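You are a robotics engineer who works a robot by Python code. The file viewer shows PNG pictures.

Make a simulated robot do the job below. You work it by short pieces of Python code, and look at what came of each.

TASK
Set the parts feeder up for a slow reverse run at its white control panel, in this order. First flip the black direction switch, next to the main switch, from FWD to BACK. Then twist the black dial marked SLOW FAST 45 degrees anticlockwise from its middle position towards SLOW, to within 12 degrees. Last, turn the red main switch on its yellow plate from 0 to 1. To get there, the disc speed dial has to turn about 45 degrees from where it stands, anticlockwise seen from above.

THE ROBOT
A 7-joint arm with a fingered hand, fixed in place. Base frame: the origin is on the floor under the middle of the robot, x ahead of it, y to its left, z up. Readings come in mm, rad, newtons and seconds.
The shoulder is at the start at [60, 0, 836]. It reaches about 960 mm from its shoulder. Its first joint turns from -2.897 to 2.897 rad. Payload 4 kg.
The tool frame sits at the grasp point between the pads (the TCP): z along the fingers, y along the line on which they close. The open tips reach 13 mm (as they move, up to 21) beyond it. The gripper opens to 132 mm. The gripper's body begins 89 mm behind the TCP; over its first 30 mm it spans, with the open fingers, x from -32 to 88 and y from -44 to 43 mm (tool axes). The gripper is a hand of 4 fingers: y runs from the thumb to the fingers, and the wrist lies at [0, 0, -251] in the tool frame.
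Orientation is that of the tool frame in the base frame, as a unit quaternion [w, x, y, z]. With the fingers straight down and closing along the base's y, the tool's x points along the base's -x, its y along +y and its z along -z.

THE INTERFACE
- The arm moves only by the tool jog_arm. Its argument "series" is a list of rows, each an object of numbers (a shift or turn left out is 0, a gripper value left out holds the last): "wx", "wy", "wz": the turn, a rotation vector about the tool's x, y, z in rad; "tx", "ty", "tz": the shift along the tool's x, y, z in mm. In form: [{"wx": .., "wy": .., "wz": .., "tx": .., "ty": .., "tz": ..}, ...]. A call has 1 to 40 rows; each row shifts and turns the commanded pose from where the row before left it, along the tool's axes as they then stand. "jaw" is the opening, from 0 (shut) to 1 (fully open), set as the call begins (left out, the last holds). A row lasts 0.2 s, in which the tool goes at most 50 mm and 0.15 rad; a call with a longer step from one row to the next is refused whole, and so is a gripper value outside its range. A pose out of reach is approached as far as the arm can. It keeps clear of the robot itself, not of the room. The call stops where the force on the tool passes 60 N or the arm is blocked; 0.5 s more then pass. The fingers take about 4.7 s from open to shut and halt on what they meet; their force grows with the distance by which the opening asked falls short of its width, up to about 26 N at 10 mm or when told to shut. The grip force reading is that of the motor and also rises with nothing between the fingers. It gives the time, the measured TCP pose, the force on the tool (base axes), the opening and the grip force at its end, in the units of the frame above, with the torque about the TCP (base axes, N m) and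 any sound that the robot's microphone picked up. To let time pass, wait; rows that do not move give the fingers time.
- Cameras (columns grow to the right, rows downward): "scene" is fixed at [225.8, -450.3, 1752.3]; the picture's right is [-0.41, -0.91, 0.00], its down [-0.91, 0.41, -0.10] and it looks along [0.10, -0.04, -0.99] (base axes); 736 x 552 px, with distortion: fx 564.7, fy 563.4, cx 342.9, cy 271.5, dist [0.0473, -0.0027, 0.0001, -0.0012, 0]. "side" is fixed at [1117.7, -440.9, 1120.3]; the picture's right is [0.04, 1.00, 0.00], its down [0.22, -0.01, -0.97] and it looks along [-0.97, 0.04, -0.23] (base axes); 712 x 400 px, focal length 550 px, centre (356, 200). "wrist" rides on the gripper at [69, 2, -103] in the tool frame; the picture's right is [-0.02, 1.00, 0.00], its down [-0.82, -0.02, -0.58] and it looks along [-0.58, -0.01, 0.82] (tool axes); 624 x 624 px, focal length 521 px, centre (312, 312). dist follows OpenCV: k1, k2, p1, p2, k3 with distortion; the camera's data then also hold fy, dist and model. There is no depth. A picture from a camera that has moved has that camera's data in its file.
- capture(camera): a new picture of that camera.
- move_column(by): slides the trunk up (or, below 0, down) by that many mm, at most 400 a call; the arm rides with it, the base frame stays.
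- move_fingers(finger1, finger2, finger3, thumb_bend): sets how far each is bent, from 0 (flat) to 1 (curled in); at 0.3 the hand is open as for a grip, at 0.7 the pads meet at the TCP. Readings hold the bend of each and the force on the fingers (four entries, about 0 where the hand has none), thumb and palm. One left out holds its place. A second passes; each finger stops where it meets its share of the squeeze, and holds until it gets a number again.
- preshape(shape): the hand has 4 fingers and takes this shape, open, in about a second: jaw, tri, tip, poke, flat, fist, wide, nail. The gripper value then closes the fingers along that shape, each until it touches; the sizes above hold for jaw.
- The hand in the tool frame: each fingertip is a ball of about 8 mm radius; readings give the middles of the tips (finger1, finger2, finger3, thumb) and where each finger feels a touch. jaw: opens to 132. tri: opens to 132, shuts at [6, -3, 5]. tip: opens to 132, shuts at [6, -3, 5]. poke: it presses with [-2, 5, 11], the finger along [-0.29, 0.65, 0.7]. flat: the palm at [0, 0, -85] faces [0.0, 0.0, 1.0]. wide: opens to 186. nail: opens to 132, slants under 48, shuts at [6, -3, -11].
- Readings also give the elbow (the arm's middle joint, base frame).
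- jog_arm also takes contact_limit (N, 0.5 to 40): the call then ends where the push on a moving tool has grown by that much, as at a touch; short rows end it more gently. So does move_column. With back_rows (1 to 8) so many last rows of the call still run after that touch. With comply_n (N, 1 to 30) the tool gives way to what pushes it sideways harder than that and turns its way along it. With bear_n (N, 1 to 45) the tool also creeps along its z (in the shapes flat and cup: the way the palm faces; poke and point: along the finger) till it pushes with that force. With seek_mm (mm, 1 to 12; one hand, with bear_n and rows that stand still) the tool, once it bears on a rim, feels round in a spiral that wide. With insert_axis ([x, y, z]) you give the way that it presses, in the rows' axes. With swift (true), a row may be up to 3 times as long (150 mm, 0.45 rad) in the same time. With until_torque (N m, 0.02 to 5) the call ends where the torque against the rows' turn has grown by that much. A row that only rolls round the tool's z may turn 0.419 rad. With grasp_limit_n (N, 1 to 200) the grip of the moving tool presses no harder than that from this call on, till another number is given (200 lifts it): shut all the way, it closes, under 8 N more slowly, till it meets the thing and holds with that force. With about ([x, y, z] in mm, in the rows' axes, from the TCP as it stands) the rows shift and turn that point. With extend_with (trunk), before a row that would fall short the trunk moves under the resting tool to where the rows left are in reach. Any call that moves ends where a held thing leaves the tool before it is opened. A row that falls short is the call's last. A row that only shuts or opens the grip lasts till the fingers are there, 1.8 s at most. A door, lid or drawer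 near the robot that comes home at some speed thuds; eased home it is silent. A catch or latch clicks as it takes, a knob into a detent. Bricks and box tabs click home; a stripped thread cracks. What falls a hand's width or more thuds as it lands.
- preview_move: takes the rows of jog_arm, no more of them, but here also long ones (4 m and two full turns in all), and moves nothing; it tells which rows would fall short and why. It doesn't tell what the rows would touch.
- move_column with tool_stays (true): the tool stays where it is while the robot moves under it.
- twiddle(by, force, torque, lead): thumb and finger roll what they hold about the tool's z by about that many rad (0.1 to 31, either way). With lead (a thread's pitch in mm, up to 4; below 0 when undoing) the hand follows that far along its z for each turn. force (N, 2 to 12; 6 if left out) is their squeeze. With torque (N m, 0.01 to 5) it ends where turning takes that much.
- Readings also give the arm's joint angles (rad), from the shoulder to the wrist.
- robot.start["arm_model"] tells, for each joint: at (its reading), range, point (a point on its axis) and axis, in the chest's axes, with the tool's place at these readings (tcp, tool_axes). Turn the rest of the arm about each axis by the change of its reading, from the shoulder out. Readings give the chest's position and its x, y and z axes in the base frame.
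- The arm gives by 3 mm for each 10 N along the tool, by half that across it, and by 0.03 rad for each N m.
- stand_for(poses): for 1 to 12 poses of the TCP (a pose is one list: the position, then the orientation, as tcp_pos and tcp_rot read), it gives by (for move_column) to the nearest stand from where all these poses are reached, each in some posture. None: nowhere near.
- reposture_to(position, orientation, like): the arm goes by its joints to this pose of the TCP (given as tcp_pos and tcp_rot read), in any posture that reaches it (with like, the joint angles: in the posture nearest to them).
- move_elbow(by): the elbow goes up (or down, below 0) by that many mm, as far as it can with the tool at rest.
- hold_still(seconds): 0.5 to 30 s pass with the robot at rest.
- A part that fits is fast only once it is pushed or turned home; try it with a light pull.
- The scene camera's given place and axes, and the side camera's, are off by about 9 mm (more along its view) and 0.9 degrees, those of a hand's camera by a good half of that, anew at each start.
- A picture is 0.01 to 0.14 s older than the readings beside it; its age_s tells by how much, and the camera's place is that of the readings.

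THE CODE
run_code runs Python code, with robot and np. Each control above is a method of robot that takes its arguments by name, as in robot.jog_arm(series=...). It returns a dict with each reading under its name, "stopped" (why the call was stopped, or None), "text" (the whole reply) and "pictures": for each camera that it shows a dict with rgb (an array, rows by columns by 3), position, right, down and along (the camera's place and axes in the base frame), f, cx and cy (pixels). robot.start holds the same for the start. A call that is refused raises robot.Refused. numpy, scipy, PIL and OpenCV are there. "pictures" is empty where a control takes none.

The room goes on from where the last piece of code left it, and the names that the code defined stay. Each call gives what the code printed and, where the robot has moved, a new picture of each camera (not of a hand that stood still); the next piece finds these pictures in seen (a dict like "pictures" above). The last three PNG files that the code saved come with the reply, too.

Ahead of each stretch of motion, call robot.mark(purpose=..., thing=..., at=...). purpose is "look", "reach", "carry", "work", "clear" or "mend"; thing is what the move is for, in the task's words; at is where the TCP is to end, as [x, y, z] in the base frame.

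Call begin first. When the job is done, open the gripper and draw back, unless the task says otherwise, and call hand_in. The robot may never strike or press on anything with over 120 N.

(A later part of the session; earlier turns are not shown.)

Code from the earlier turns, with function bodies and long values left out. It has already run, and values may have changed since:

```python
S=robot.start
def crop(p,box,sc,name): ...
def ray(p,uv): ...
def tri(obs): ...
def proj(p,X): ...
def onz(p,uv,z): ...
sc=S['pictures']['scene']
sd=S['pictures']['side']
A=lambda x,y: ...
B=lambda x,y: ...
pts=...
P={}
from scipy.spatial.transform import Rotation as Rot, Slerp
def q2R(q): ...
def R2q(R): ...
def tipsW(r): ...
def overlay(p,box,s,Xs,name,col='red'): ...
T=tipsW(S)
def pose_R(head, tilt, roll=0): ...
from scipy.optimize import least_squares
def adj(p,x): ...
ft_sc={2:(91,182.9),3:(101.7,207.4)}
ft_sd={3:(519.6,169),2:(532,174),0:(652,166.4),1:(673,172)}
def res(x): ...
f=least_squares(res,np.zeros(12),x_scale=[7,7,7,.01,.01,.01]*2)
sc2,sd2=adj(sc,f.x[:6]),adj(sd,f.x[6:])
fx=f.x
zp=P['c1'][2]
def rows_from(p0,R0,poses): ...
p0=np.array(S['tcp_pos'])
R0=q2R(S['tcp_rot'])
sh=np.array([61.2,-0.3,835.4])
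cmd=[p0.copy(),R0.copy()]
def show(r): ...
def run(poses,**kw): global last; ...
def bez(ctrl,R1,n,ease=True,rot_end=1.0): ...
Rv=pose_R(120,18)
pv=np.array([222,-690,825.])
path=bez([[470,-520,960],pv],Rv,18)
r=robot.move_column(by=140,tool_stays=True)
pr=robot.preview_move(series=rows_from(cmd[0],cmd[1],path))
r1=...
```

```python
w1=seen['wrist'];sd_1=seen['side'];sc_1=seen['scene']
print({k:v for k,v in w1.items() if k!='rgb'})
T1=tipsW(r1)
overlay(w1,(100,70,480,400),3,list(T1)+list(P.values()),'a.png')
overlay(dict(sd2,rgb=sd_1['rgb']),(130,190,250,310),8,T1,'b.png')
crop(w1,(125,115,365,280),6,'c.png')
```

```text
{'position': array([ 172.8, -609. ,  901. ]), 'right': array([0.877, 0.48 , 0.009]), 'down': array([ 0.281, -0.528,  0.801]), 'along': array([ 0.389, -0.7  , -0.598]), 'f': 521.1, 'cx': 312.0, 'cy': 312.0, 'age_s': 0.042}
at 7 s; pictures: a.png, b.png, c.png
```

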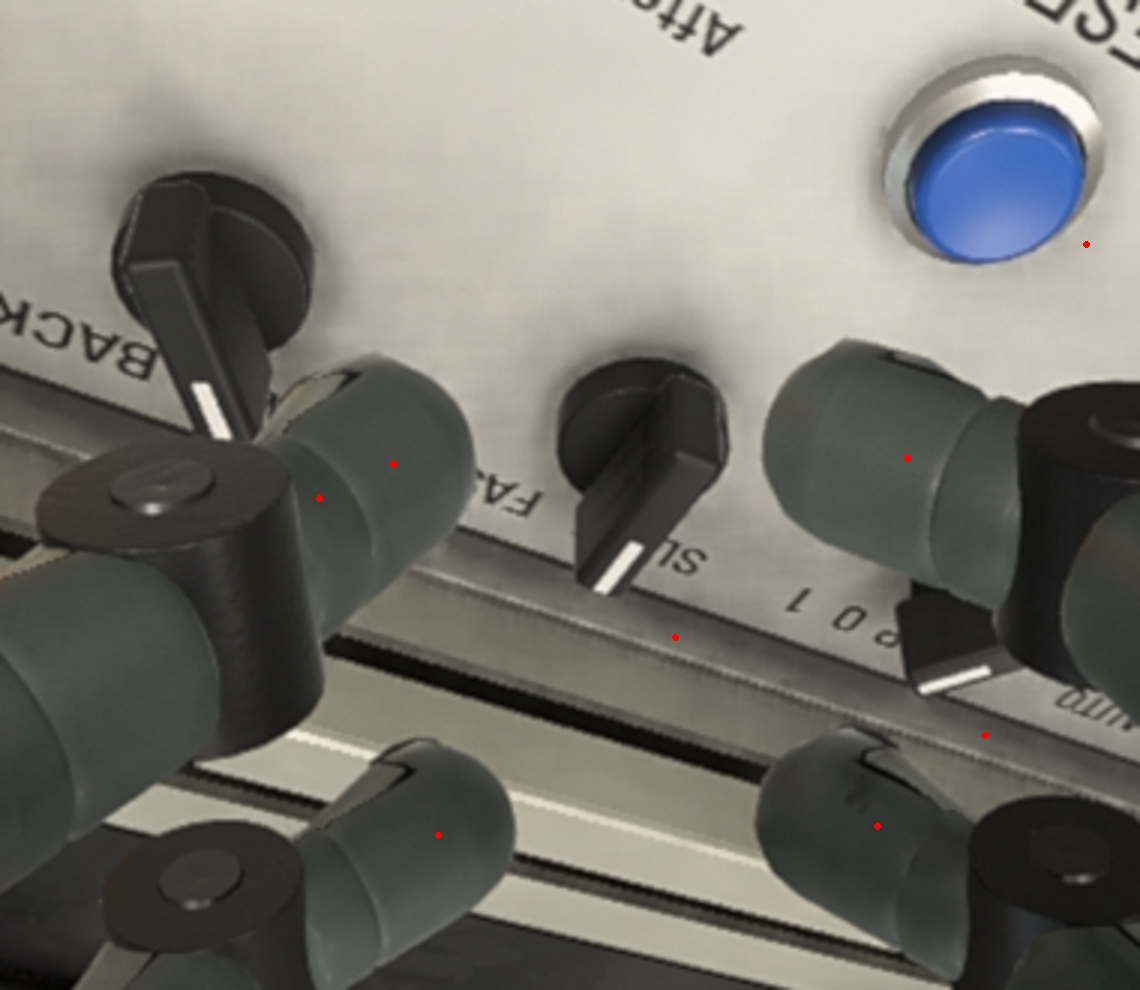

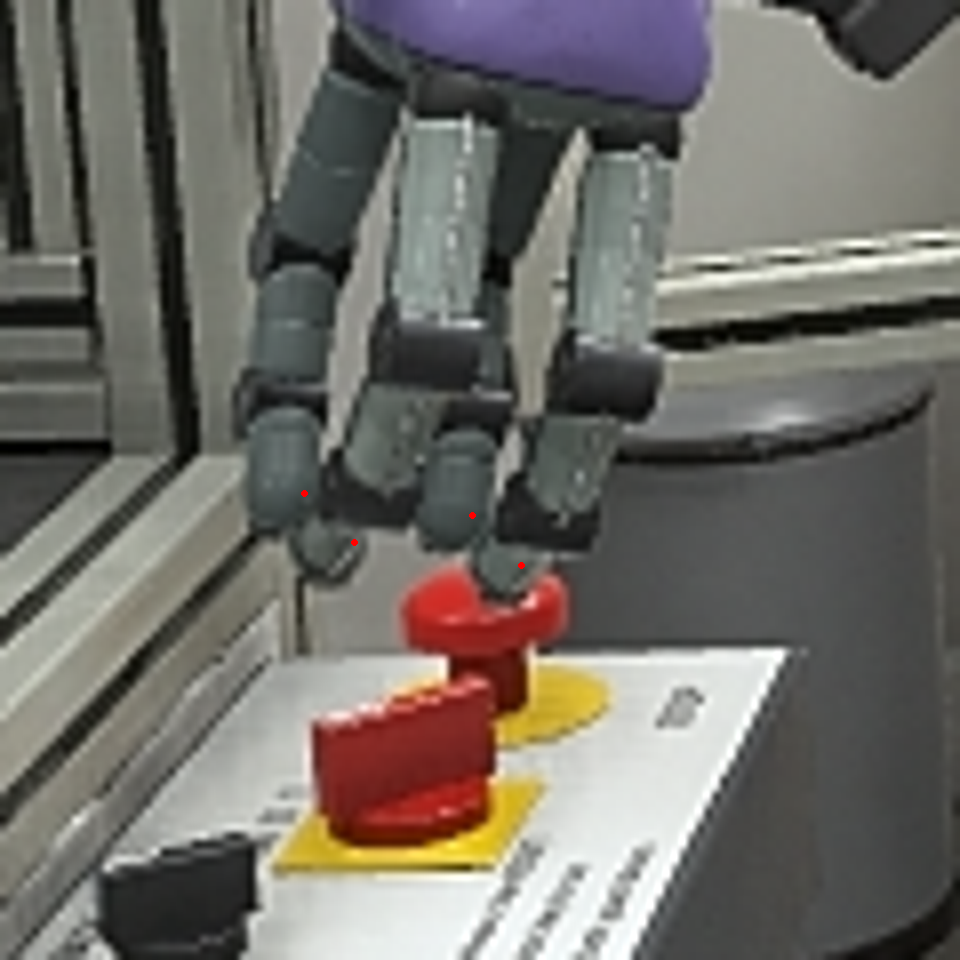

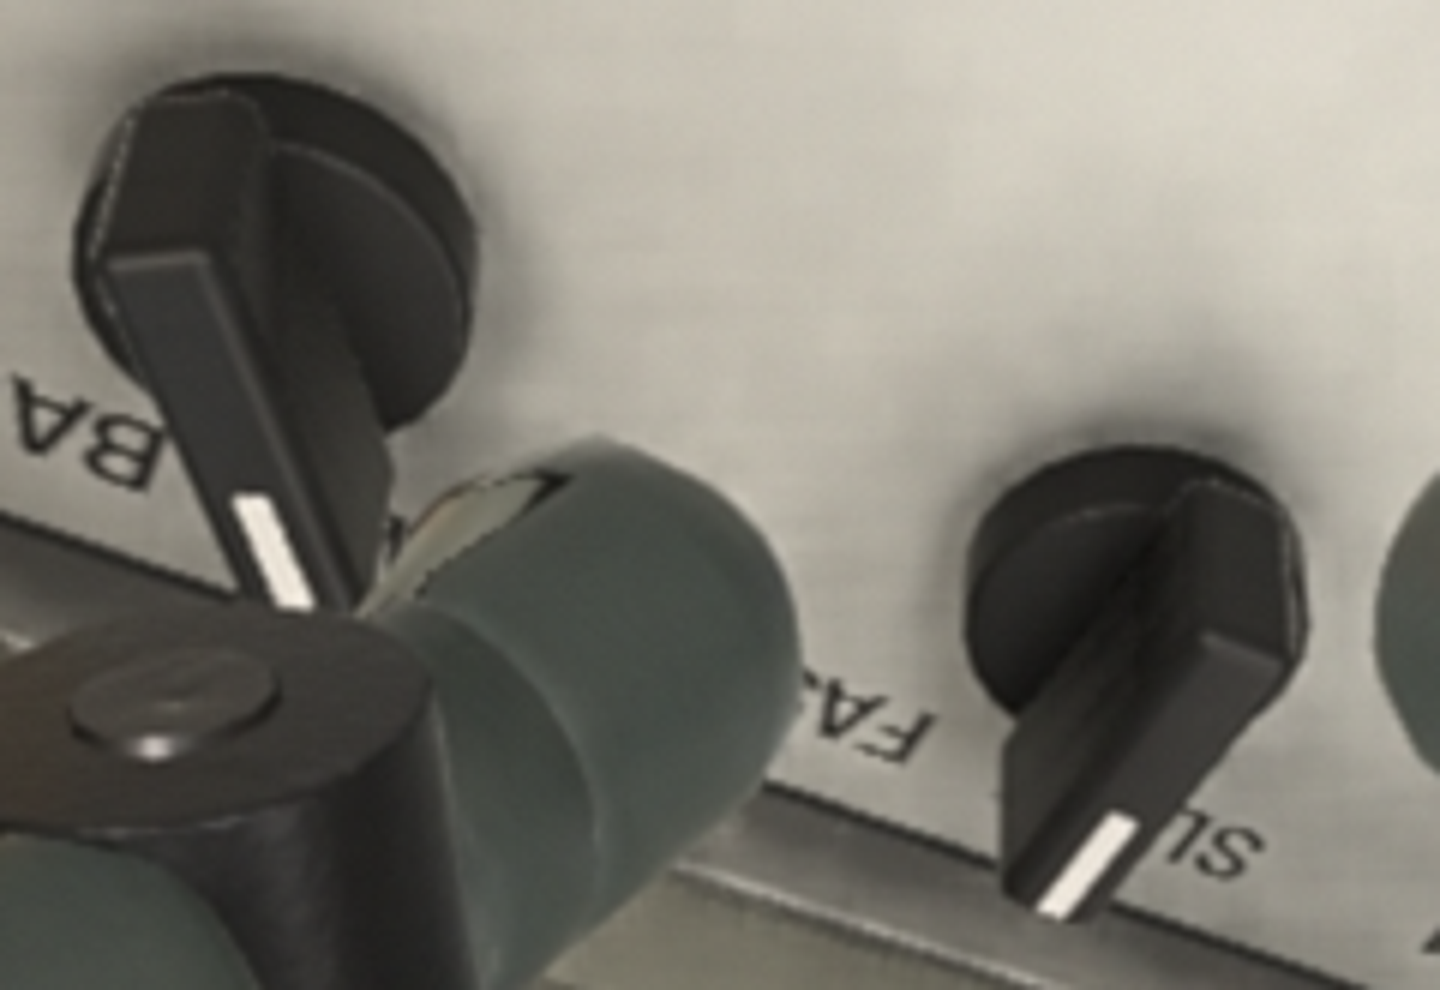

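```python
w0=S['pictures']['wrist']
def adjw(p,r,x):
    Rt=q2R(r['tcp_rot']);return adj(p,np.r_[Rt@x[:3],Rt@x[3:6]])
C3=lambda x,y:(100+x/3,70+y/3);C6=lambda x,y:(125+x/6,115+y/6);D8=lambda x,y:(130+x/8,190+y/8)
W={'w0':(w0,S),'w1':(w1,r1)}
obs={k:[('sc',a),('sd',b)] for k,(a,b) in pts.items()}
obs['blue'].append(('w1',C3(998,196)));obs['green'].append(('w1',(535.5,187.5)))
obs['spd_tip'].append(('w1',C6(1052,915)));obs['lamp_tip'].append(('w1',C3(921,690)))
obs['y1'].append(('w1',(54,96)))
obs['dir_tip'].append(('w1',C6(303,622)))
known=[('sc',T[i],uv) for i,uv in ft_sc.items()]+[('sd',T[i],uv) for i,uv in ft_sd.items()]
known+=[('sd',T1[2],D8(281,498)),('sd',T1[1],D8(328,547)),('sd',T1[3],D8(453,517)),('sd',T1[0],D8(506,567))]
sil=[('w1',T1[3],C6(800,660)),('w1',T1[3],C6(770,550)),('w1',T1[3],C6(700,480)),('w1',T1[3],C6(780,750)),
('w1',T1[0],C3(762,445)),('w1',T1[0],C3(785,380)),('w1',T1[0],C3(780,503)),
('w1',T1[2],C3(516,830)),('w1',T1[2],C3(490,770)),('w1',T1[2],C3(500,878)),
('w1',T1[1],C3(756,822)),('w1',T1[1],C3(780,762)),('w1',T1[1],C3(775,874)),
('w0',T[0],(588.5,213)),('w0',T[0],(600,186)),('w0',T[1],(552,335)),('w0',T[1],(562,314)),('w0',T[3],(28,230)),('w0',T[2],(74,347))]
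def cams(x):
    c={'sc':adj(sc,x[:6]),'sd':adj(sd,x[6:12])}
    for k,(p,r) in W.items(): c[k]=adjw(p,r,x[12:18])
    return c
groups=[['c1','c2','disp'],['blue','green','black'],['dir_tip','spd_tip','lamp_tip','set_tip'],['y1','y2','y3']]
def BA(x0=None):
    names=list(obs)
    if x0 is None:x0=np.r_[fx,np.zeros(6),8]
    c=cams(x0);X0=np.concatenate([tri([(c[n],uv) for n,uv in obs[k]])[0] for k in names])
    def res(x):
        c=cams(x);r=[]
        for o,s in((0,1),(6,1),(12,.55)): r+=list(x[o:o+3]/7/s)+list(x[o+3:o+6]/0.012/s)
        r.append((x[18]-8)/.4)
        Q={k:x[19+3*i:22+3*i] for i,k in enumerate(names)}
        for k in names:
            for n,uv in obs[k]: r+=list((proj(c[n],Q[k])-uv)/(1.5 if n[0]=='w' else .6))
        for n,X,uv in known: r+=list((proj(c[n],X)-uv)/1.)
        for n,X,uv in sil:
            o,d=ray(c[n],uv);r.append((np.linalg.norm(np.cross(X-o,d))-x[18])/.4)
        for g in groups:
            z=np.array([Q[k][2] for k in g]);r+=list((z-z.mean())/.6)
        return np.array(r)
    f=least_squares(res,np.r_[x0,X0],x_scale=np.r_[[7,7,7,.01,.01,.01]*3,1,np.ones(len(X0))*3],loss='soft_l1',f_scale=2)
    cov=np.linalg.inv(f.jac.T@f.jac);sg=np.sqrt(np.diag(cov))
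    print(f.x[:19],f.cost,len(f.fun)-len(f.x))
    Q={k:f.x[19+3*i:22+3*i] for i,k in enumerate(names)}
    for i,k in enumerate(names):print(k,Q[k].round(1),sg[19+3*i:22+3*i].round(1))
    return f.x[:19],Q
xb,P=BA();c=cams(xb)
zt=P['spd_tip'][2]
for nm,uv in (('dirtailL',C6(100,262)),('dirtailR',C6(215,255)),('dirm',C6(250,496)),('spdtailL',C6(1200,636)),('spdtailR',C6(1295,665)),('spdm',C6(1122,817)),('spdtip',C6(1052,915))):
    print(nm,onz(c['w1'],uv,zt))
```

```text
[ 7.608 -4.341 18.131 -0.011 -0.013 -0.007 -5.834 -3.078 -8.139 -0.002
  0.007 -0.007  1.208  3.32  -3.673  0.002  0.002  0.014  8.247] 24.524179764084618 80
stop [  34.4 -725.6  741.4] [1.5 1.4 1.8]
blue [ 279.4 -693.5  718.6] [0.8 0.8 0.9]
green [ 338.9 -694.   718.4] [0.9 0.8 0.9]
c1 [  -7.8 -793.9  710.5] [1.6 1.6 1.3]
c2 [  -7.  -657.8  710.3] [1.7 1.5 1.3]
y1 [ 139.4 -752.1  711.3] [0.9 1.1 1.2]
y2 [ 139.4 -700.9  711.1] [1.4 1.2 1.3]
y3 [  87.1 -701.1  711.1] [1.5 1.3 1.3]
main_tip [ 127.5 -741.5  742.5] [1.4 1.2 1.6]
main_tail [  97.6 -710.7  742.1] [1.4 1.3 1.6]
dir_tip [ 197.2 -770.1  735.9] [0.8 1.  1. ]
spd_tip [ 259.2 -773.6  736. ] [0.8 1.  0.9]
lamp_tip [ 320.7 -771.5  735.9] [1.  0.9 0.9]
set_tip [ 408.5 -771.6  736.2] [1.2 1.1 1. ]
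disp [ 443.5 -737.   710.5] [1.3 1.1 1.2]
black [ 400.1 -693.6  718.5] [1.2 1.  1. ]
dirtailL [ 176.747 -745.454  736.022]
dirtailR [ 183.123 -741.545  736.022]
dirm [ 190.477 -760.116  736.022]
spdtailL [ 255.146 -741.473  736.022]
spdtailR [ 262.752 -740.792  736.022]
spdm [ 258.977 -760.838  736.022]
spdtip [ 259.285 -773.454  736.022]
at 7 s; pictures: none, as the robot has not moved
```

```python
def zat(p,uv,xy):
    o,d=ray(p,uv);t=(np.array(xy)-o[:2])@d[:2]/(d[:2]@d[:2]);return o+t*d
print(zat(c['w1'],C6(190,95),(179.9,-743.5)),zat(c['w1'],C6(1240,487),(259,-741.1)))
def Rz(a): return Rot.from_rotvec([0,0,np.radians(a)]).as_matrix()
def grip_pose(cen,head,tilt,roll,z,tail):
    R=pose_R(head,tilt,roll);h=np.radians(head)
    M=np.array([cen[0]+tail*np.cos(h),cen[1]+tail*np.sin(h),z])
    return M-4.8*R[:,2],R
def wd(p,R): return round(float(np.linalg.norm(p-251*R[:,2]-(np.array(last['chest position'])+[59.9,0,0.2]))),1)
def sync():
    cmd[0],cmd[1]=np.array(last['tcp_pos']),q2R(last['tcp_rot'])
cdir=(188.8,-757.3)
for ro in(-3,3):
    print(ro,[wd(*grip_pose(cdir,h,20.5,ro,728.5,1.5)) for h in(121,90,60,55)])
ro=min((-3.5,3.5),key=lambda ro:wd(*grip_pose(cdir,58,20.5,ro,728.5,1.5)))
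pg,Rg=grip_pose(cdir,121,20.5,ro,728.5,1.5)
ph=pg-28*Rg[:,2]
sync()
path=bez([ph-35*Rg[:,2],ph],Rg,7)
robot.mark(purpose='reach',thing='black direction switch',at=ph.tolist())
print(ph,R2q(Rg))
r2=run(path)
```

```text
[ 179.143 -743.525  718.825] [ 258.986 -741.109  718.087]
-3 [689.2, 675.6, 690.6, 695.5]
3 [678.3, 680.7, 709.3, 716.0]
[ 180.406 -747.218  759.166] [0.16959983289014183, 0.47960919100606864, 0.8587418571980252, -0.061427544979649536]
{'stopped': None, 'clock': 8.4, 'tcp_pos': [181.5, -745.1, 758.1], 'tcp_rot': [0.171, 0.478, 0.859, -0.061], 'contact_force': [-0.4, -0.6, 0.2], 'torque': [0.03, -0.01, -0.02], 'grip_width': 22.2, 'grip_force': 0.1, 'finger forces': [0.0, 0.0, 0.0, 0.1, 0.1, 0.0], 'fingertips': [[17.6, 19.2, 5.0], [-17.7, 19.2, 4.7], [-18.0, -19.6, 4.9], [18.2, -19.5, 4.7]], 'joint angles': [1.463, 1.203, -0.052, 0.728, 0.325, 0.937, -2.185], 'chest position': [0.6, -0.7, 976.2]}
    ["joints allow a turn about the tool's z of: [5.411, -0.873]"]
at 8 s; pictures: scene, wrist, side
```

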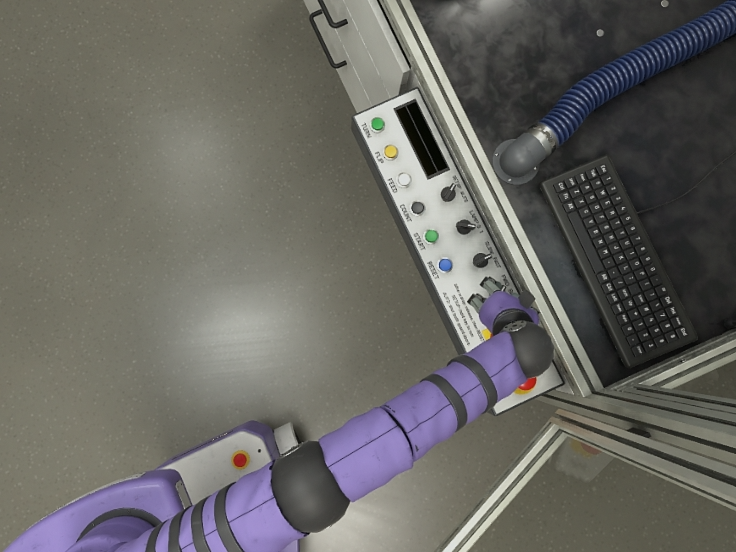

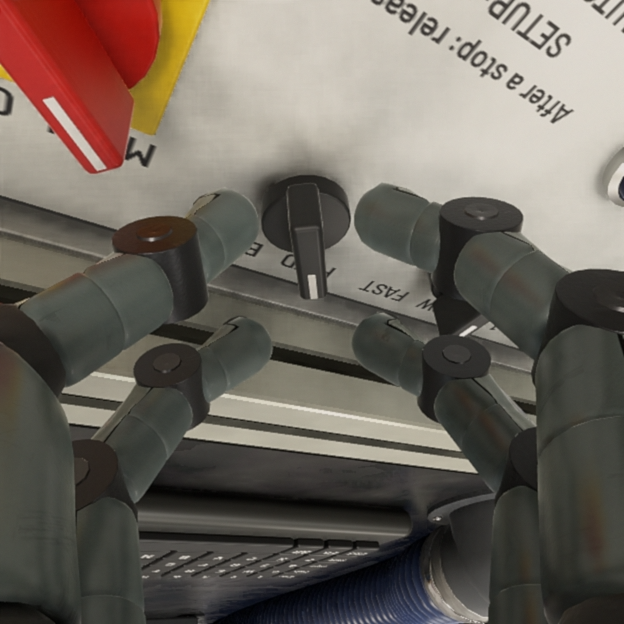

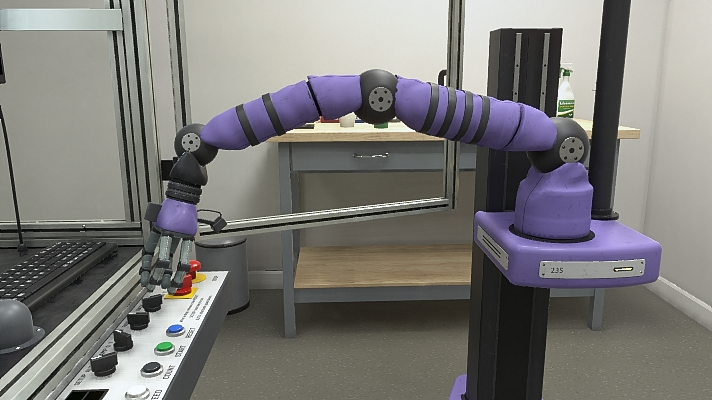

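```python
w2=seen['wrist'];sd_2=seen['side'];W['w2']=(w2,r2);c=cams(xb);T2=tipsW(r2)
def wingpts(cen,ang,L=33.5,th=8,z0=718.5,z1=736):
    a=np.radians(ang);u=np.array([np.cos(a),np.sin(a)]);v=np.array([-u[1],u[0]])
    return [np.r_[np.array(cen)+i*L/2*u+j*th/2*v,z] for i in(-1,1) for j in(-1,1) for z in(z0,z1)]
overlay(c['w2'],(240,160,380,310),7,wingpts(cdir,-59),'a.png')
overlay(dict(c['sd'],rgb=sd_2['rgb']),(115,240,225,340),9,T2,'b.png')
overlay(c['w2'],(0,0,220,200),5,[P['main_tip'],P['y1']],'c.png',col='blue')
```

```text
at 8 s; pictures: a.png, b.png, c.png
```

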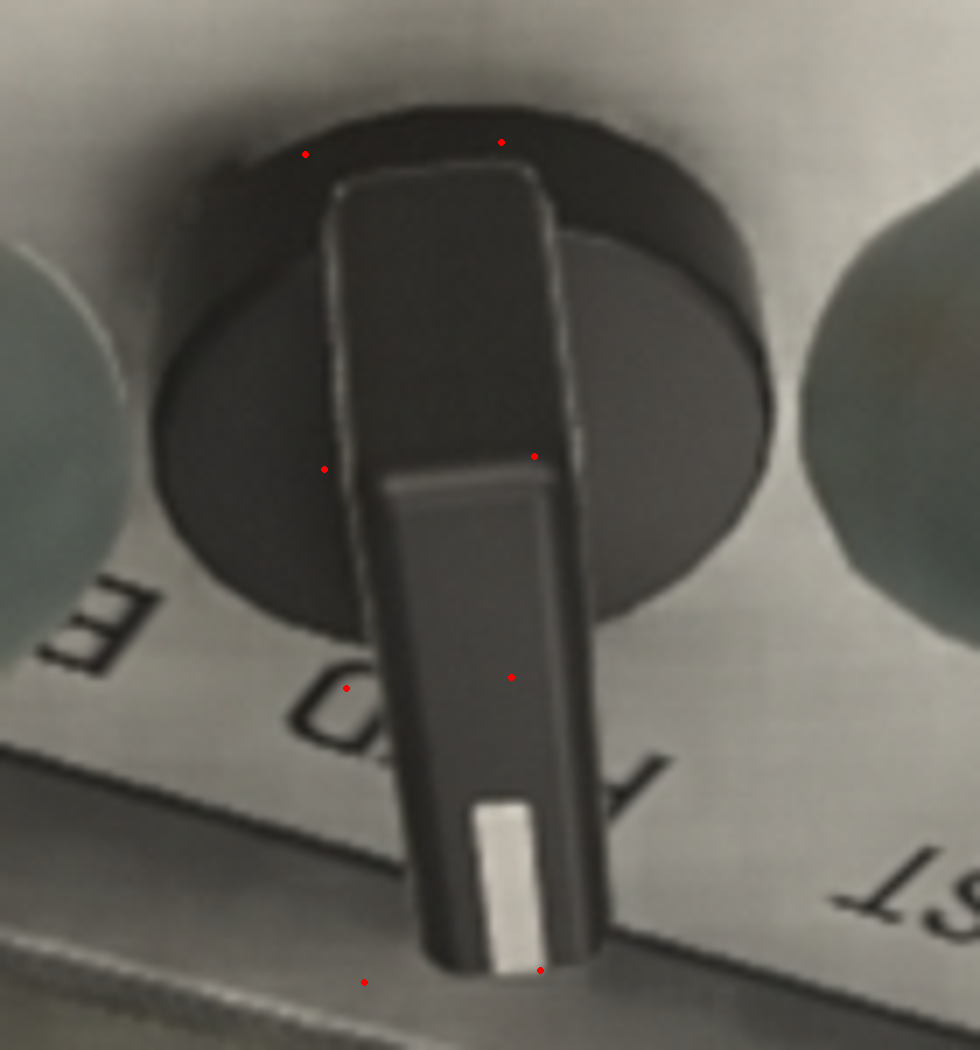

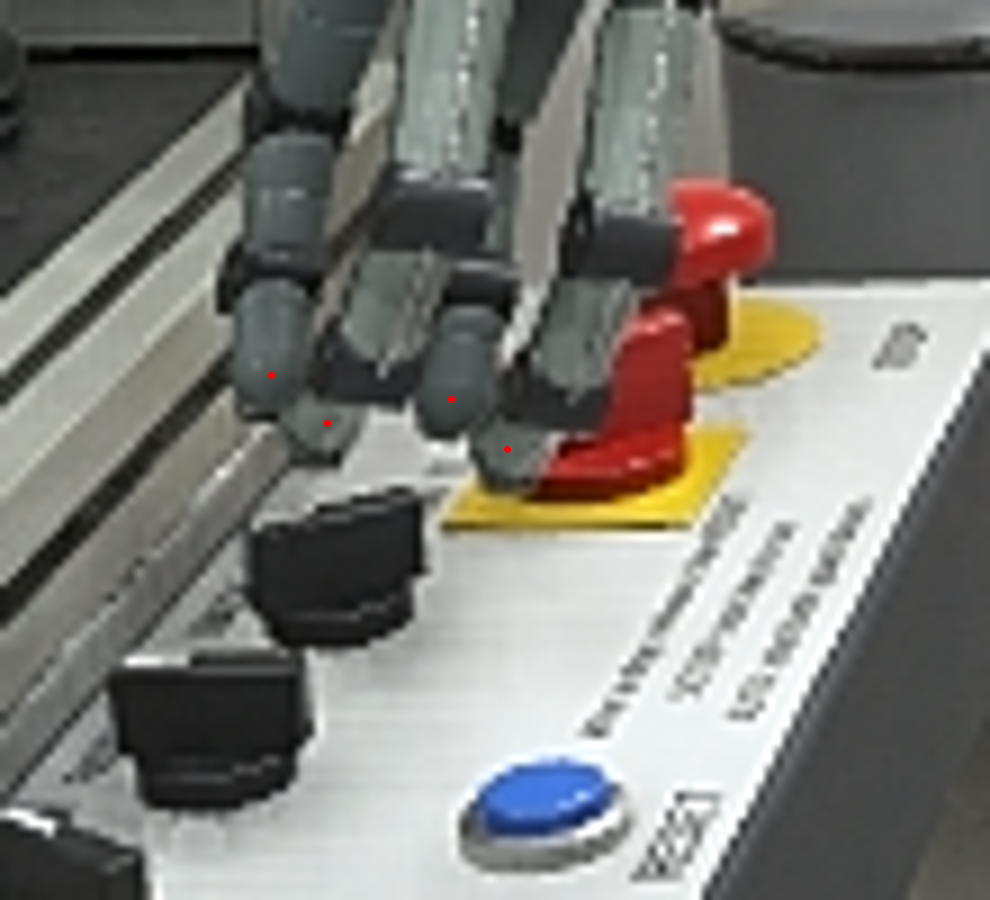

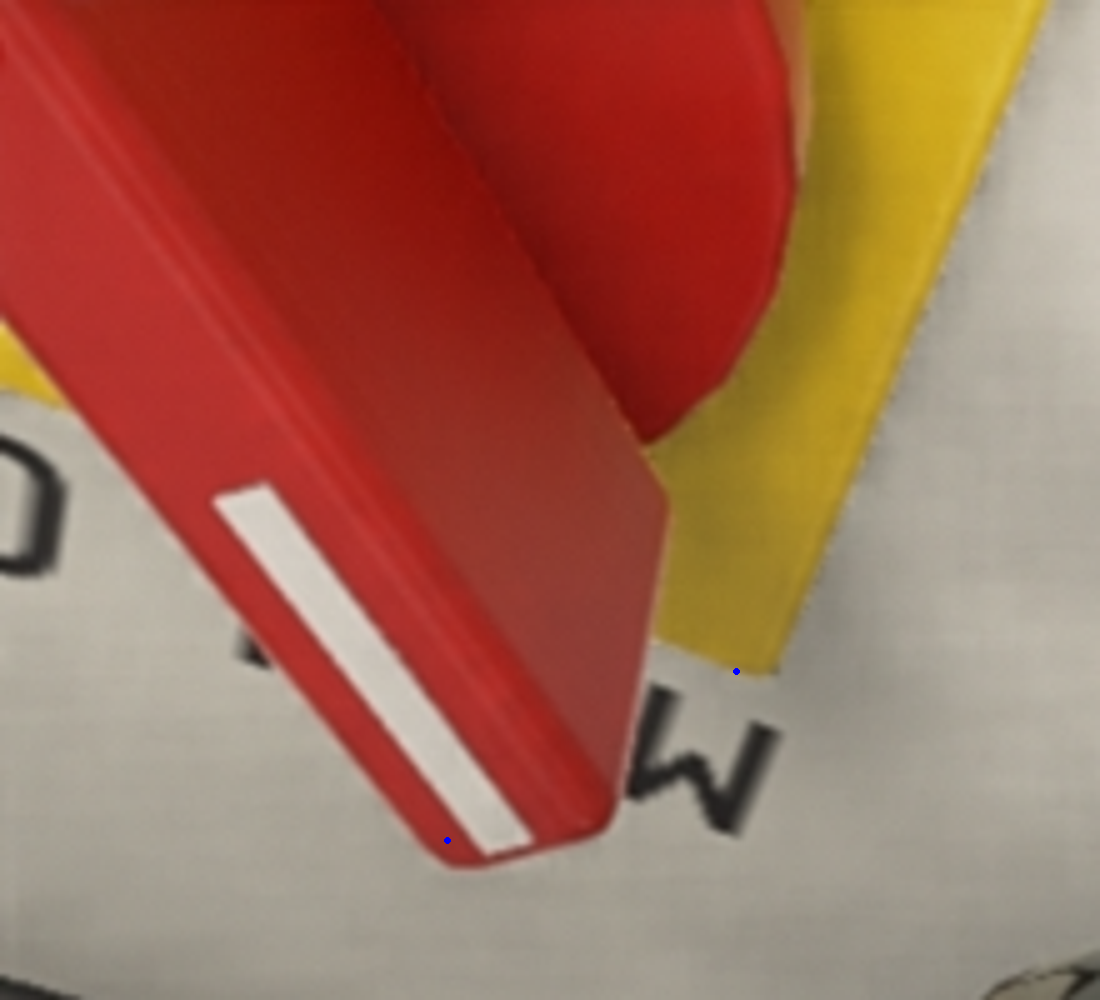

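```python
E7=lambda x,y:(240+x/7,160+y/7);F9=lambda x,y:(115+x/9,240+y/9)
obs['dir_tip']=obs['dir_tip'][:2]+[('w2',E7(520,972))]
obs['dir_m']=[('w1',C6(250,496)),('w2',E7(501,804))]
obs['dir_tail']=[('w1',C6(158,258)),('w2',E7(466,475))]
obs['main_tip'].append(('w2',(510/5,849/5)));obs['y1'].append(('w2',(775/5,677/5)))
groups[2]+=['dir_m','dir_tail']
known+=[('sd',T2[2],F9(268,378)),('sd',T2[1],F9(320,425)),('sd',T2[3],F9(449,400)),('sd',T2[0],F9(507,452))]
xb,P=BA(xb);c=cams(xb)
for nm,uv in(('tip',E7(520,972)),('m',E7(501,804)),('tail',E7(466,475))):print(nm,onz(c['w2'],uv,P['dir_m'][2]))
R2=q2R(r2['tcp_rot']);p2=np.array(r2['tcp_pos'])
for uv in((154,233),(480,211),(612,294)):
    o,d=ray(c['w2'],uv);o=R2.T@(o-p2);d=R2.T@d;print(uv,o+d*(28-o[0])/d[0])
```

```text
[ 6.35  -3.316 15.534 -0.012 -0.016 -0.007 -6.285 -3.552 -8.115 -0.002
  0.007 -0.008  1.37   1.954 -3.332 -0.008 -0.     0.011  8.25 ] 28.82532403337374 96
stop [  36.6 -724.4  742.4] [1.4 1.2 1.6]
blue [ 280.1 -692.8  719.3] [0.7 0.7 0.8]
green [ 339.9 -693.3  719.1] [0.9 0.7 0.7]
c1 [  -5.4 -792.4  711.5] [1.4 1.3 1.1]
c2 [  -4.5 -656.7  711.4] [1.5 1.3 1.1]
y1 [ 141.3 -750.7  712.5] [0.5 0.8 0.9]
y2 [ 141.3 -699.8  712.2] [1.2 1.  1. ]
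y3 [  89.2 -700.   712.3] [1.3 1.1 1. ]
main_tip [ 129.8 -740.   743.4] [0.4 0.9 1. ]
main_tail [  99.5 -709.5  743.1] [1.3 1.1 1.5]
dir_tip [ 199.5 -768.8  737.1] [0.6 0.7 0.6]
spd_tip [ 260.1 -772.5  737. ] [0.7 0.8 0.7]
lamp_tip [ 321.6 -770.5  736.9] [0.8 0.8 0.7]
set_tip [ 409.5 -770.6  737.3] [1.1 1.  0.8]
disp [ 444.4 -736.1  711.6] [1.2 1.1 1. ]
black [ 401.  -692.9  719.2] [1.1 1.  0.8]
dir_m [ 191.8 -758.2  737.5] [0.6 0.9 0.8]
dir_tail [ 181.  -741.9  737.3] [0.5 0.8 0.8]
tip [ 199.139 -768.264  737.464]
m [ 192.207 -758.172  737.464]
tail [ 180.926 -741.602  737.464]
(154, 233) [ 28.    -27.727 -17.587]
(480, 211) [ 28.     34.355 -13.572]
(612, 294) [ 28.     45.369 -43.414]
at 8 s; pictures: none, as the robot has not moved
```

```python
cdir=(190.1,-755.3)
pg,Rg=grip_pose(cdir,123,20.5,-3.5,729.6,1.2)
print(pg,[wd(*grip_pose(cdir,h,20.5,-3.5,729.6,1.2)) for h in(123,90,60,55,50)])
sync()
robot.mark(purpose='reach',thing='black direction switch',at=pg.tolist())
r3=run(bez([pg],Rg,6),contact_limit=6)
```

```text
[ 188.287 -753.046  734.088] [690.4, 673.7, 687.6, 692.3, 697.7]
{'stopped': None, 'clock': 10.0, 'tcp_pos': [186.8, -752.8, 734.9], 'tcp_rot': [0.171, 0.464, 0.867, -0.058], 'contact_force': [0.1, 0.8, 0.9], 'torque': [0.0, 0.0, -0.01], 'grip_width': 22.2, 'grip_force': 0.0, 'finger forces': [0.1, 0.1, 0.0, 0.1, 0.1, 0.0], 'fingertips': [[17.6, 19.2, 5.0], [-17.7, 19.2, 4.7], [-18.0, -19.6, 4.9], [18.2, -19.5, 4.7]], 'joint angles': [1.463, 1.295, -0.045, 0.602, 0.316, 0.974, -2.197], 'chest position': [0.6, -0.7, 976.2]}
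    ["joints allow a turn about the tool's z of: [5.411, -0.873]"]
at 10 s; pictures: scene, wrist, side
```

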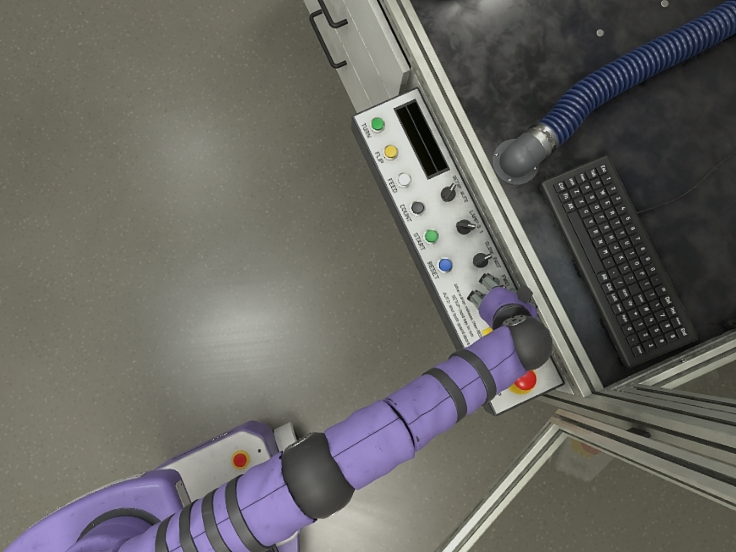

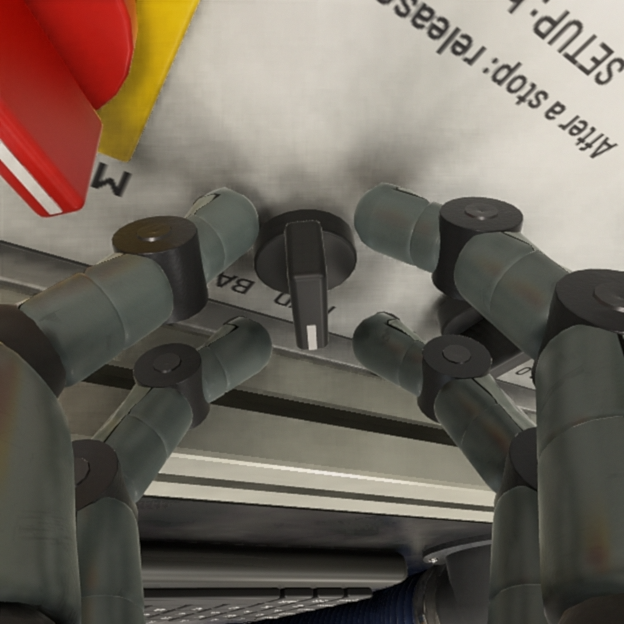

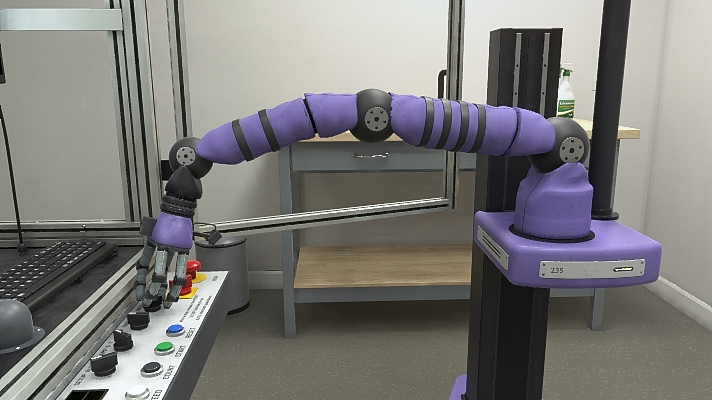

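```python
w3=seen['wrist']
cw=adjw(w3,r3,xb[12:18])
overlay(cw,(240,190,380,370),5,wingpts(cdir,-56,z0=719.7,z1=737.3),'a.png')
robot.mark(purpose='reach',thing='black direction switch',at=pg.tolist())
r4=run([(cmd[0],cmd[1])],jaw=0,grasp_limit_n=18)
print(r4['text'])
```

```text
{'stopped': None, 'clock': 11.6, 'tcp_pos': [187.3, -751.5, 732.6], 'tcp_rot': [0.17, 0.467, 0.866, -0.057], 'contact_force': [0.1, 3.1, 0.3], 'torque': [0.04, 0.05, -0.08], 'grip_width': 2.7, 'grip_force': 18.1, 'finger forces': [0.0, 15.5, 16.8, 0.0, 0.1, 0.1], 'fingertips': [[18.0, 7.2, 3.6], [-17.5, 8.2, 5.0], [-17.8, -9.3, 5.4], [19.9, -4.0, 3.1]], 'joint angles': [1.463, 1.297, -0.045, 0.602, 0.316, 0.976, -2.196], 'chest position': [0.6, -0.6, 976.2]}
    ['mean force: [-0.27, 0.91, 0.2]', 'touch: [-, [-18.8, 5.1, 4.8], [-18.0, -3.0, 5.6], -]', "joints allow a turn about the tool's z of: [5.411, -0.873]"]
clock: 11.6
tcp_pos: [187.3, -751.5, 732.6]
tcp_rot: [0.17, 0.467, 0.866, -0.057]
contact_force: [0.1, 3.1, 0.3]
mean force: [-0.27, 0.91, 0.2]
torque: [0.04, 0.05, -0.08]
grip_width: 2.7
grip_force: 18.1
shape: jaw
bend: [0.71, 0.69, 0.69, 0.71]
finger forces: [0.0, 15.5, 16.8, 0.0, 0.1, 0.1]
fingertips: [[18.0, 7.2, 3.6], [-17.5, 8.2, 5.0], [-17.8, -9.3, 5.4], [19.9, -4.0, 3.1]]
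touch: [-, [-18.8, 5.1, 4.8], [-18.0, -3.0, 5.6], -]
joint angles: [1.463, 1.297, -0.045, 0.602, 0.316, 0.976, -2.196]
elbow: [98.4, -365.4, 1040.5]
joints allow a turn about the tool's z of: [5.411, -0.873]
trunk travel left (down, up): [-421.0, 169.0]
chest position: [0.6, -0.6, 976.2]
chest axes: [[1.0, 0.0001, -0.0001], [-0.0001, 1.0, 0.0], [0.0001, 0.0, 1.0]]
at 12 s; pictures: scene, wrist, side, a.png
```

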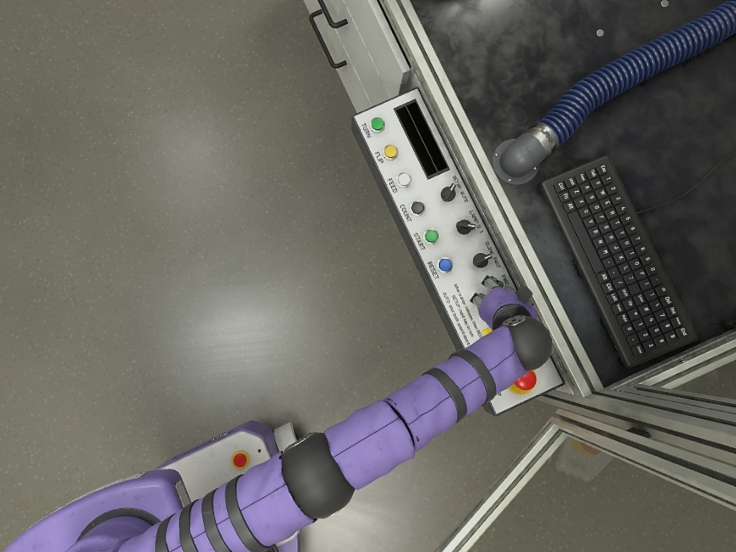

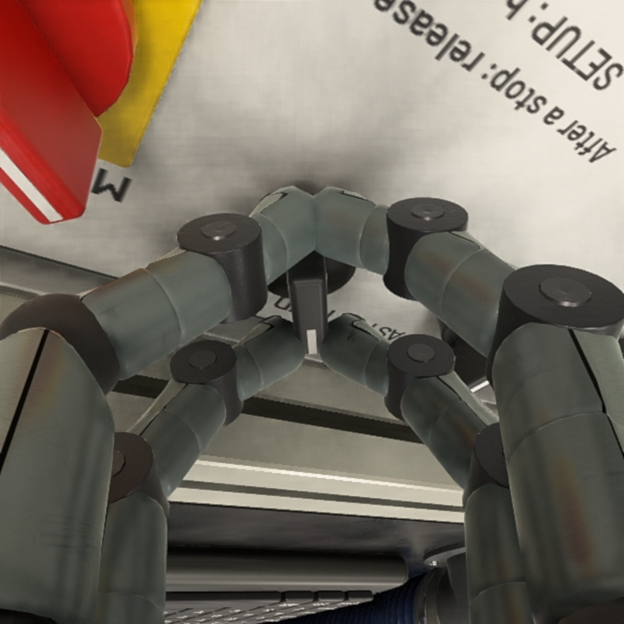

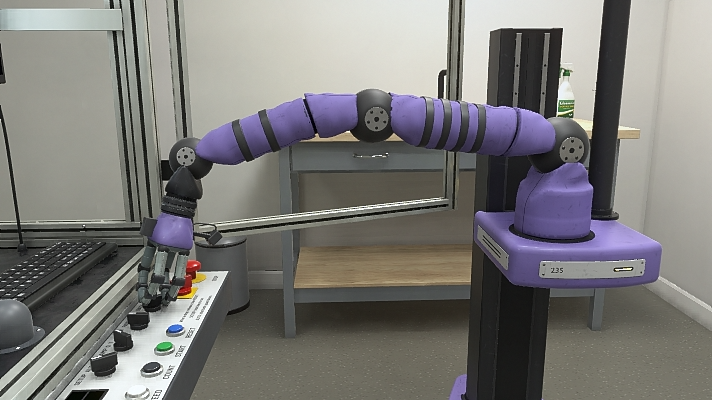

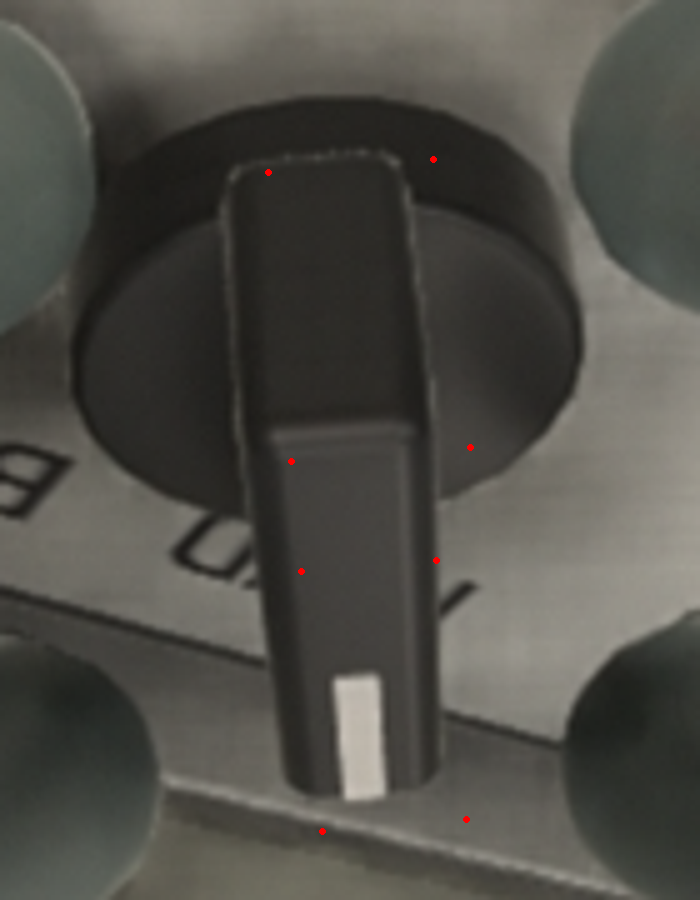

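```python
w4=seen['wrist'];sd_4=seen['side']
cw=adjw(w4,r4,xb[12:18]);T4=tipsW(r4)
overlay(cw,(230,170,390,380),5,wingpts(cdir,-56,z0=719.7,z1=737.3)+list(T4),'a.png')
overlay(dict(c['sd'],rgb=sd_4['rgb']),(120,270,200,335),12,T4,'b.png')
R4=q2R(r4['tcp_rot']);p4=np.array(r4['tcp_pos'])
print((np.array(wingpts(cdir,-56,z0=719.7,z1=737.3))-p4)@R4)
AM=S['arm_model']
def fk(r):
    q=np.array(r['joint angles'])-AM['at'];p=np.array(AM['tcp']);R=np.array(AM['tool_axes']).T
    for i in range(6,-1,-1):
        Ri=Rot.from_rotvec(np.array(AM['axis'][i])*q[i]).as_matrix();o=np.array(AM['point'][i]);p=o+Ri@(p-o);R=Ri@R
    return p+np.array(r['chest position']),R
for r in(S,r1,r2,r3,r4):print(fk(r)[0],r['tcp_pos'])
```

```text
[[ 15.682  -4.583   7.667]
 [  9.564  -3.526  -8.802]
 [ 15.856   3.403   8.114]
 [  9.738   4.46   -8.354]
 [-15.721  -4.551  19.334]
 [-21.839  -3.495   2.866]
 [-15.546   3.434  19.782]
 [-21.664   4.491   3.313]]
[ 551.253 -164.361 1018.793] [550.9, -163.0, 1019.6]
[ 221.98  -694.1    825.723] [221.8, -693.7, 824.8]
[ 181.339 -745.445  758.264] [181.5, -745.1, 758.1]
[ 187.082 -753.459  735.737] [186.8, -752.8, 734.9]
[ 187.066 -752.393  734.09 ] [187.3, -751.5, 732.6]
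at 12 s; pictures: a.png, b.png
```

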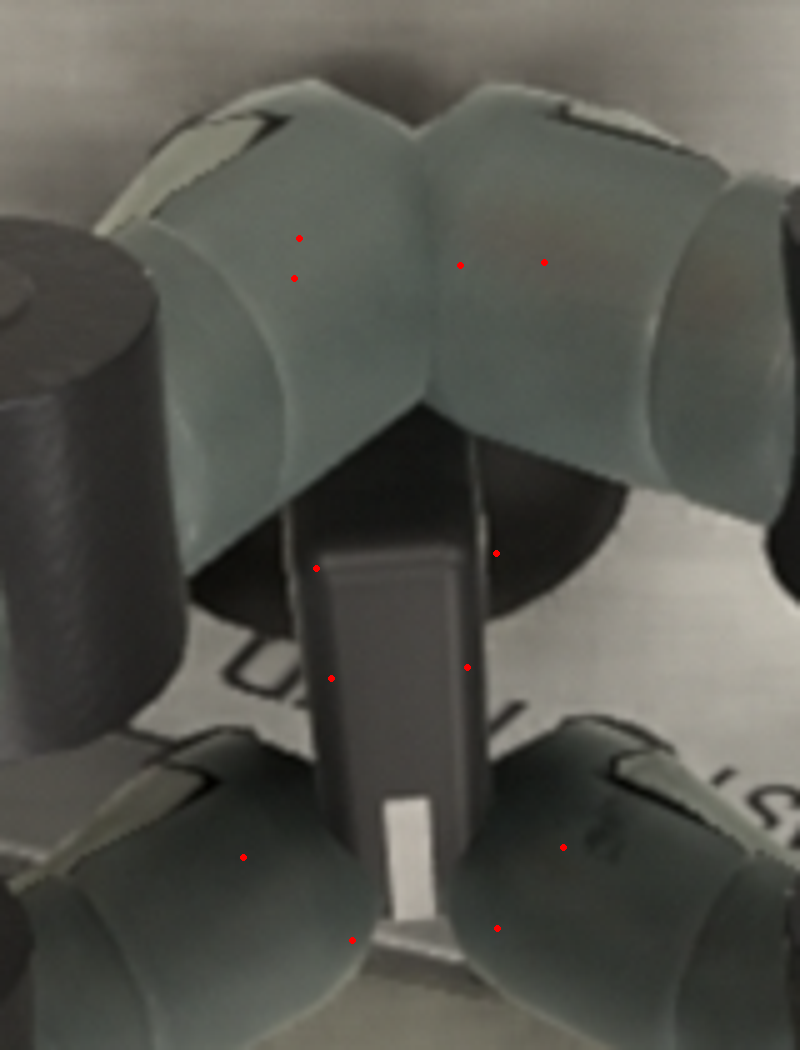

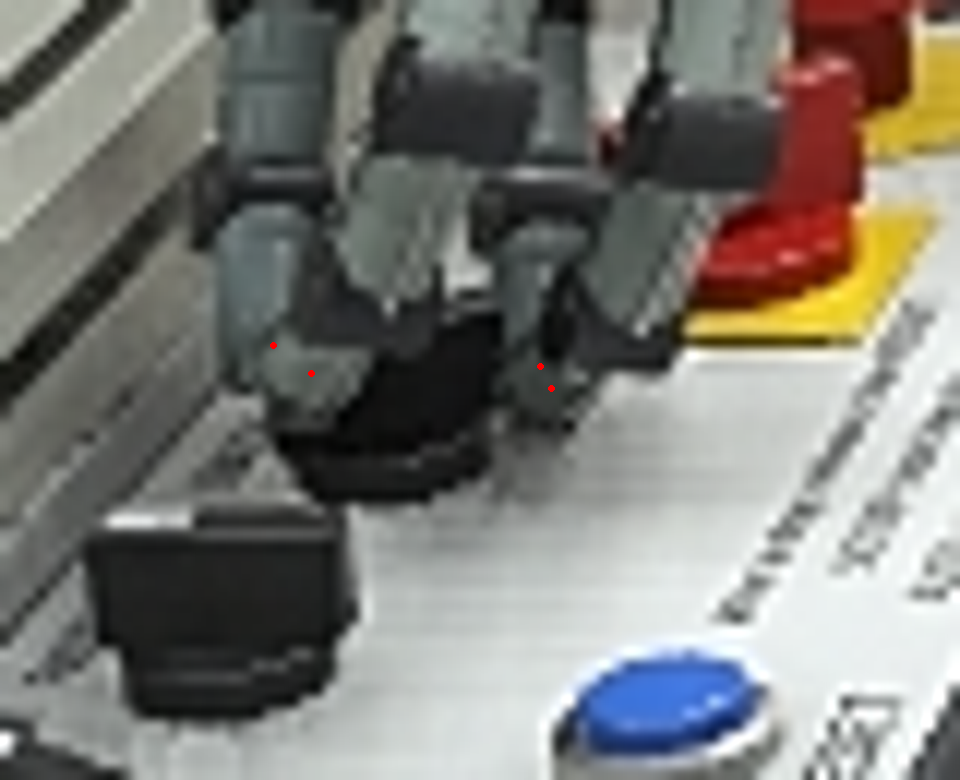

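```python
def ang(p,a,b,z):
    d=onz(p,b,z)-onz(p,a,z);return round(float(np.degrees(np.arctan2(d[1],d[0]))),1),round(float(np.linalg.norm(d)),1)
print('lamp',ang(c['w1'],C3(989,670),C3(921,690),737.4))
print('spd',ang(c['w1'],C6(1122,817),C6(1052,915),737.4),ang(c['w1'],C6(1247,650),C6(1052,915),737.4))
print('dir',ang(c['w1'],C6(250,496),C6(295,605),737.4),ang(c['w2'],E7(501,804),E7(520,972),737.4))
print('main',ang(c['w2'],(241/5,490/5),(510/5,849/5),743.4))
print('edge',ang(c['w2'],(775/5,677/5),(1050/5,0),712.4))
cw3=adjw(w3,r3,xb[12:18]);G5=lambda x,y:(240+x/5,190+y/5)
print(ang(cw3,G5(341,430),G5(365,798),737.4),(onz(cw3,G5(341,430),737.3)+onz(cw3,G5(365,798),737.5))/2)
H5=lambda x,y:(230+x/5,170+y/5)
print(ang(cw,H5(390,552),H5(415,920),737.4),(onz(cw,H5(390,552),737.3)+onz(cw,H5(415,920),737.5))/2)
```

```text
lamp (-125.9, 12.1)
spd (-88.3, 12.5) (-89.0, 32.0)
dir (-56.3, 10.0) (-55.5, 12.3)
main (-45.8, 17.4)
edge (89.7, 38.9)
(-55.7, 32.2) [ 187.188 -753.891  737.4  ]
(-55.6, 32.5) [ 188.83  -754.494  737.4  ]
at 12 s; pictures: none, as the robot has not moved
```

```python
def arc(cen,deg,n):
    C=np.array([cen[0],cen[1],0.]);out=[]
    for i in range(1,n+1):
        s=i/n;s=0.5*s+0.5*(3*s*s-2*s**3);Q=Rz(deg*s)
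        out.append((C+Q@(cmd[0]-C),Q@cmd[1]))
    return out
sync()
path=arc((188.7,-754.6),-70,14)
pr=robot.preview_move(series=rows_from(cmd[0],cmd[1],path));print(pr['text'],wd(*path[-1]))
if 'every row' in pr['text']:
    robot.mark(purpose='work',thing='black direction switch',at=path[-1][0].tolist())
    r5=run(path,until_torque=0.5)
```

```text
every row is in reach
fingertips at the last pose, as now bent (base frame): [[206.0, -745.0, 726.0], [187.0, -774.0, 738.0], [173.0, -763.0, 737.0], [198.0, -738.0, 726.0]] 694.0
{'stopped': None, 'clock': 14.8, 'tcp_pos': [194.4, -752.0, 733.9], 'tcp_rot': [0.106, 0.878, 0.445, -0.142], 'contact_force': [5.4, 3.3, -1.1], 'torque': [0.04, -0.05, 0.0], 'grip_width': 2.7, 'grip_force': 17.8, 'finger forces': [0.1, 16.9, 16.6, 0.0, 0.0, 0.0], 'fingertips': [[18.0, 6.0, 4.1], [-18.4, 9.8, 4.9], [-17.8, -9.3, 5.4], [19.9, -4.0, 3.1]], 'joint angles': [1.183, 1.368, -0.581, 0.532, 0.37, 1.03, -0.757], 'chest position': [0.9, -0.9, 976.2]}
    ['touch: [-, [-18.5, 4.3, 5.0], [-17.7, -4.4, 4.6], -]', "joints allow a turn about the tool's z of: [3.84, -2.443]", 'heard: click']
at 15 s; pictures: scene, wrist, side
```

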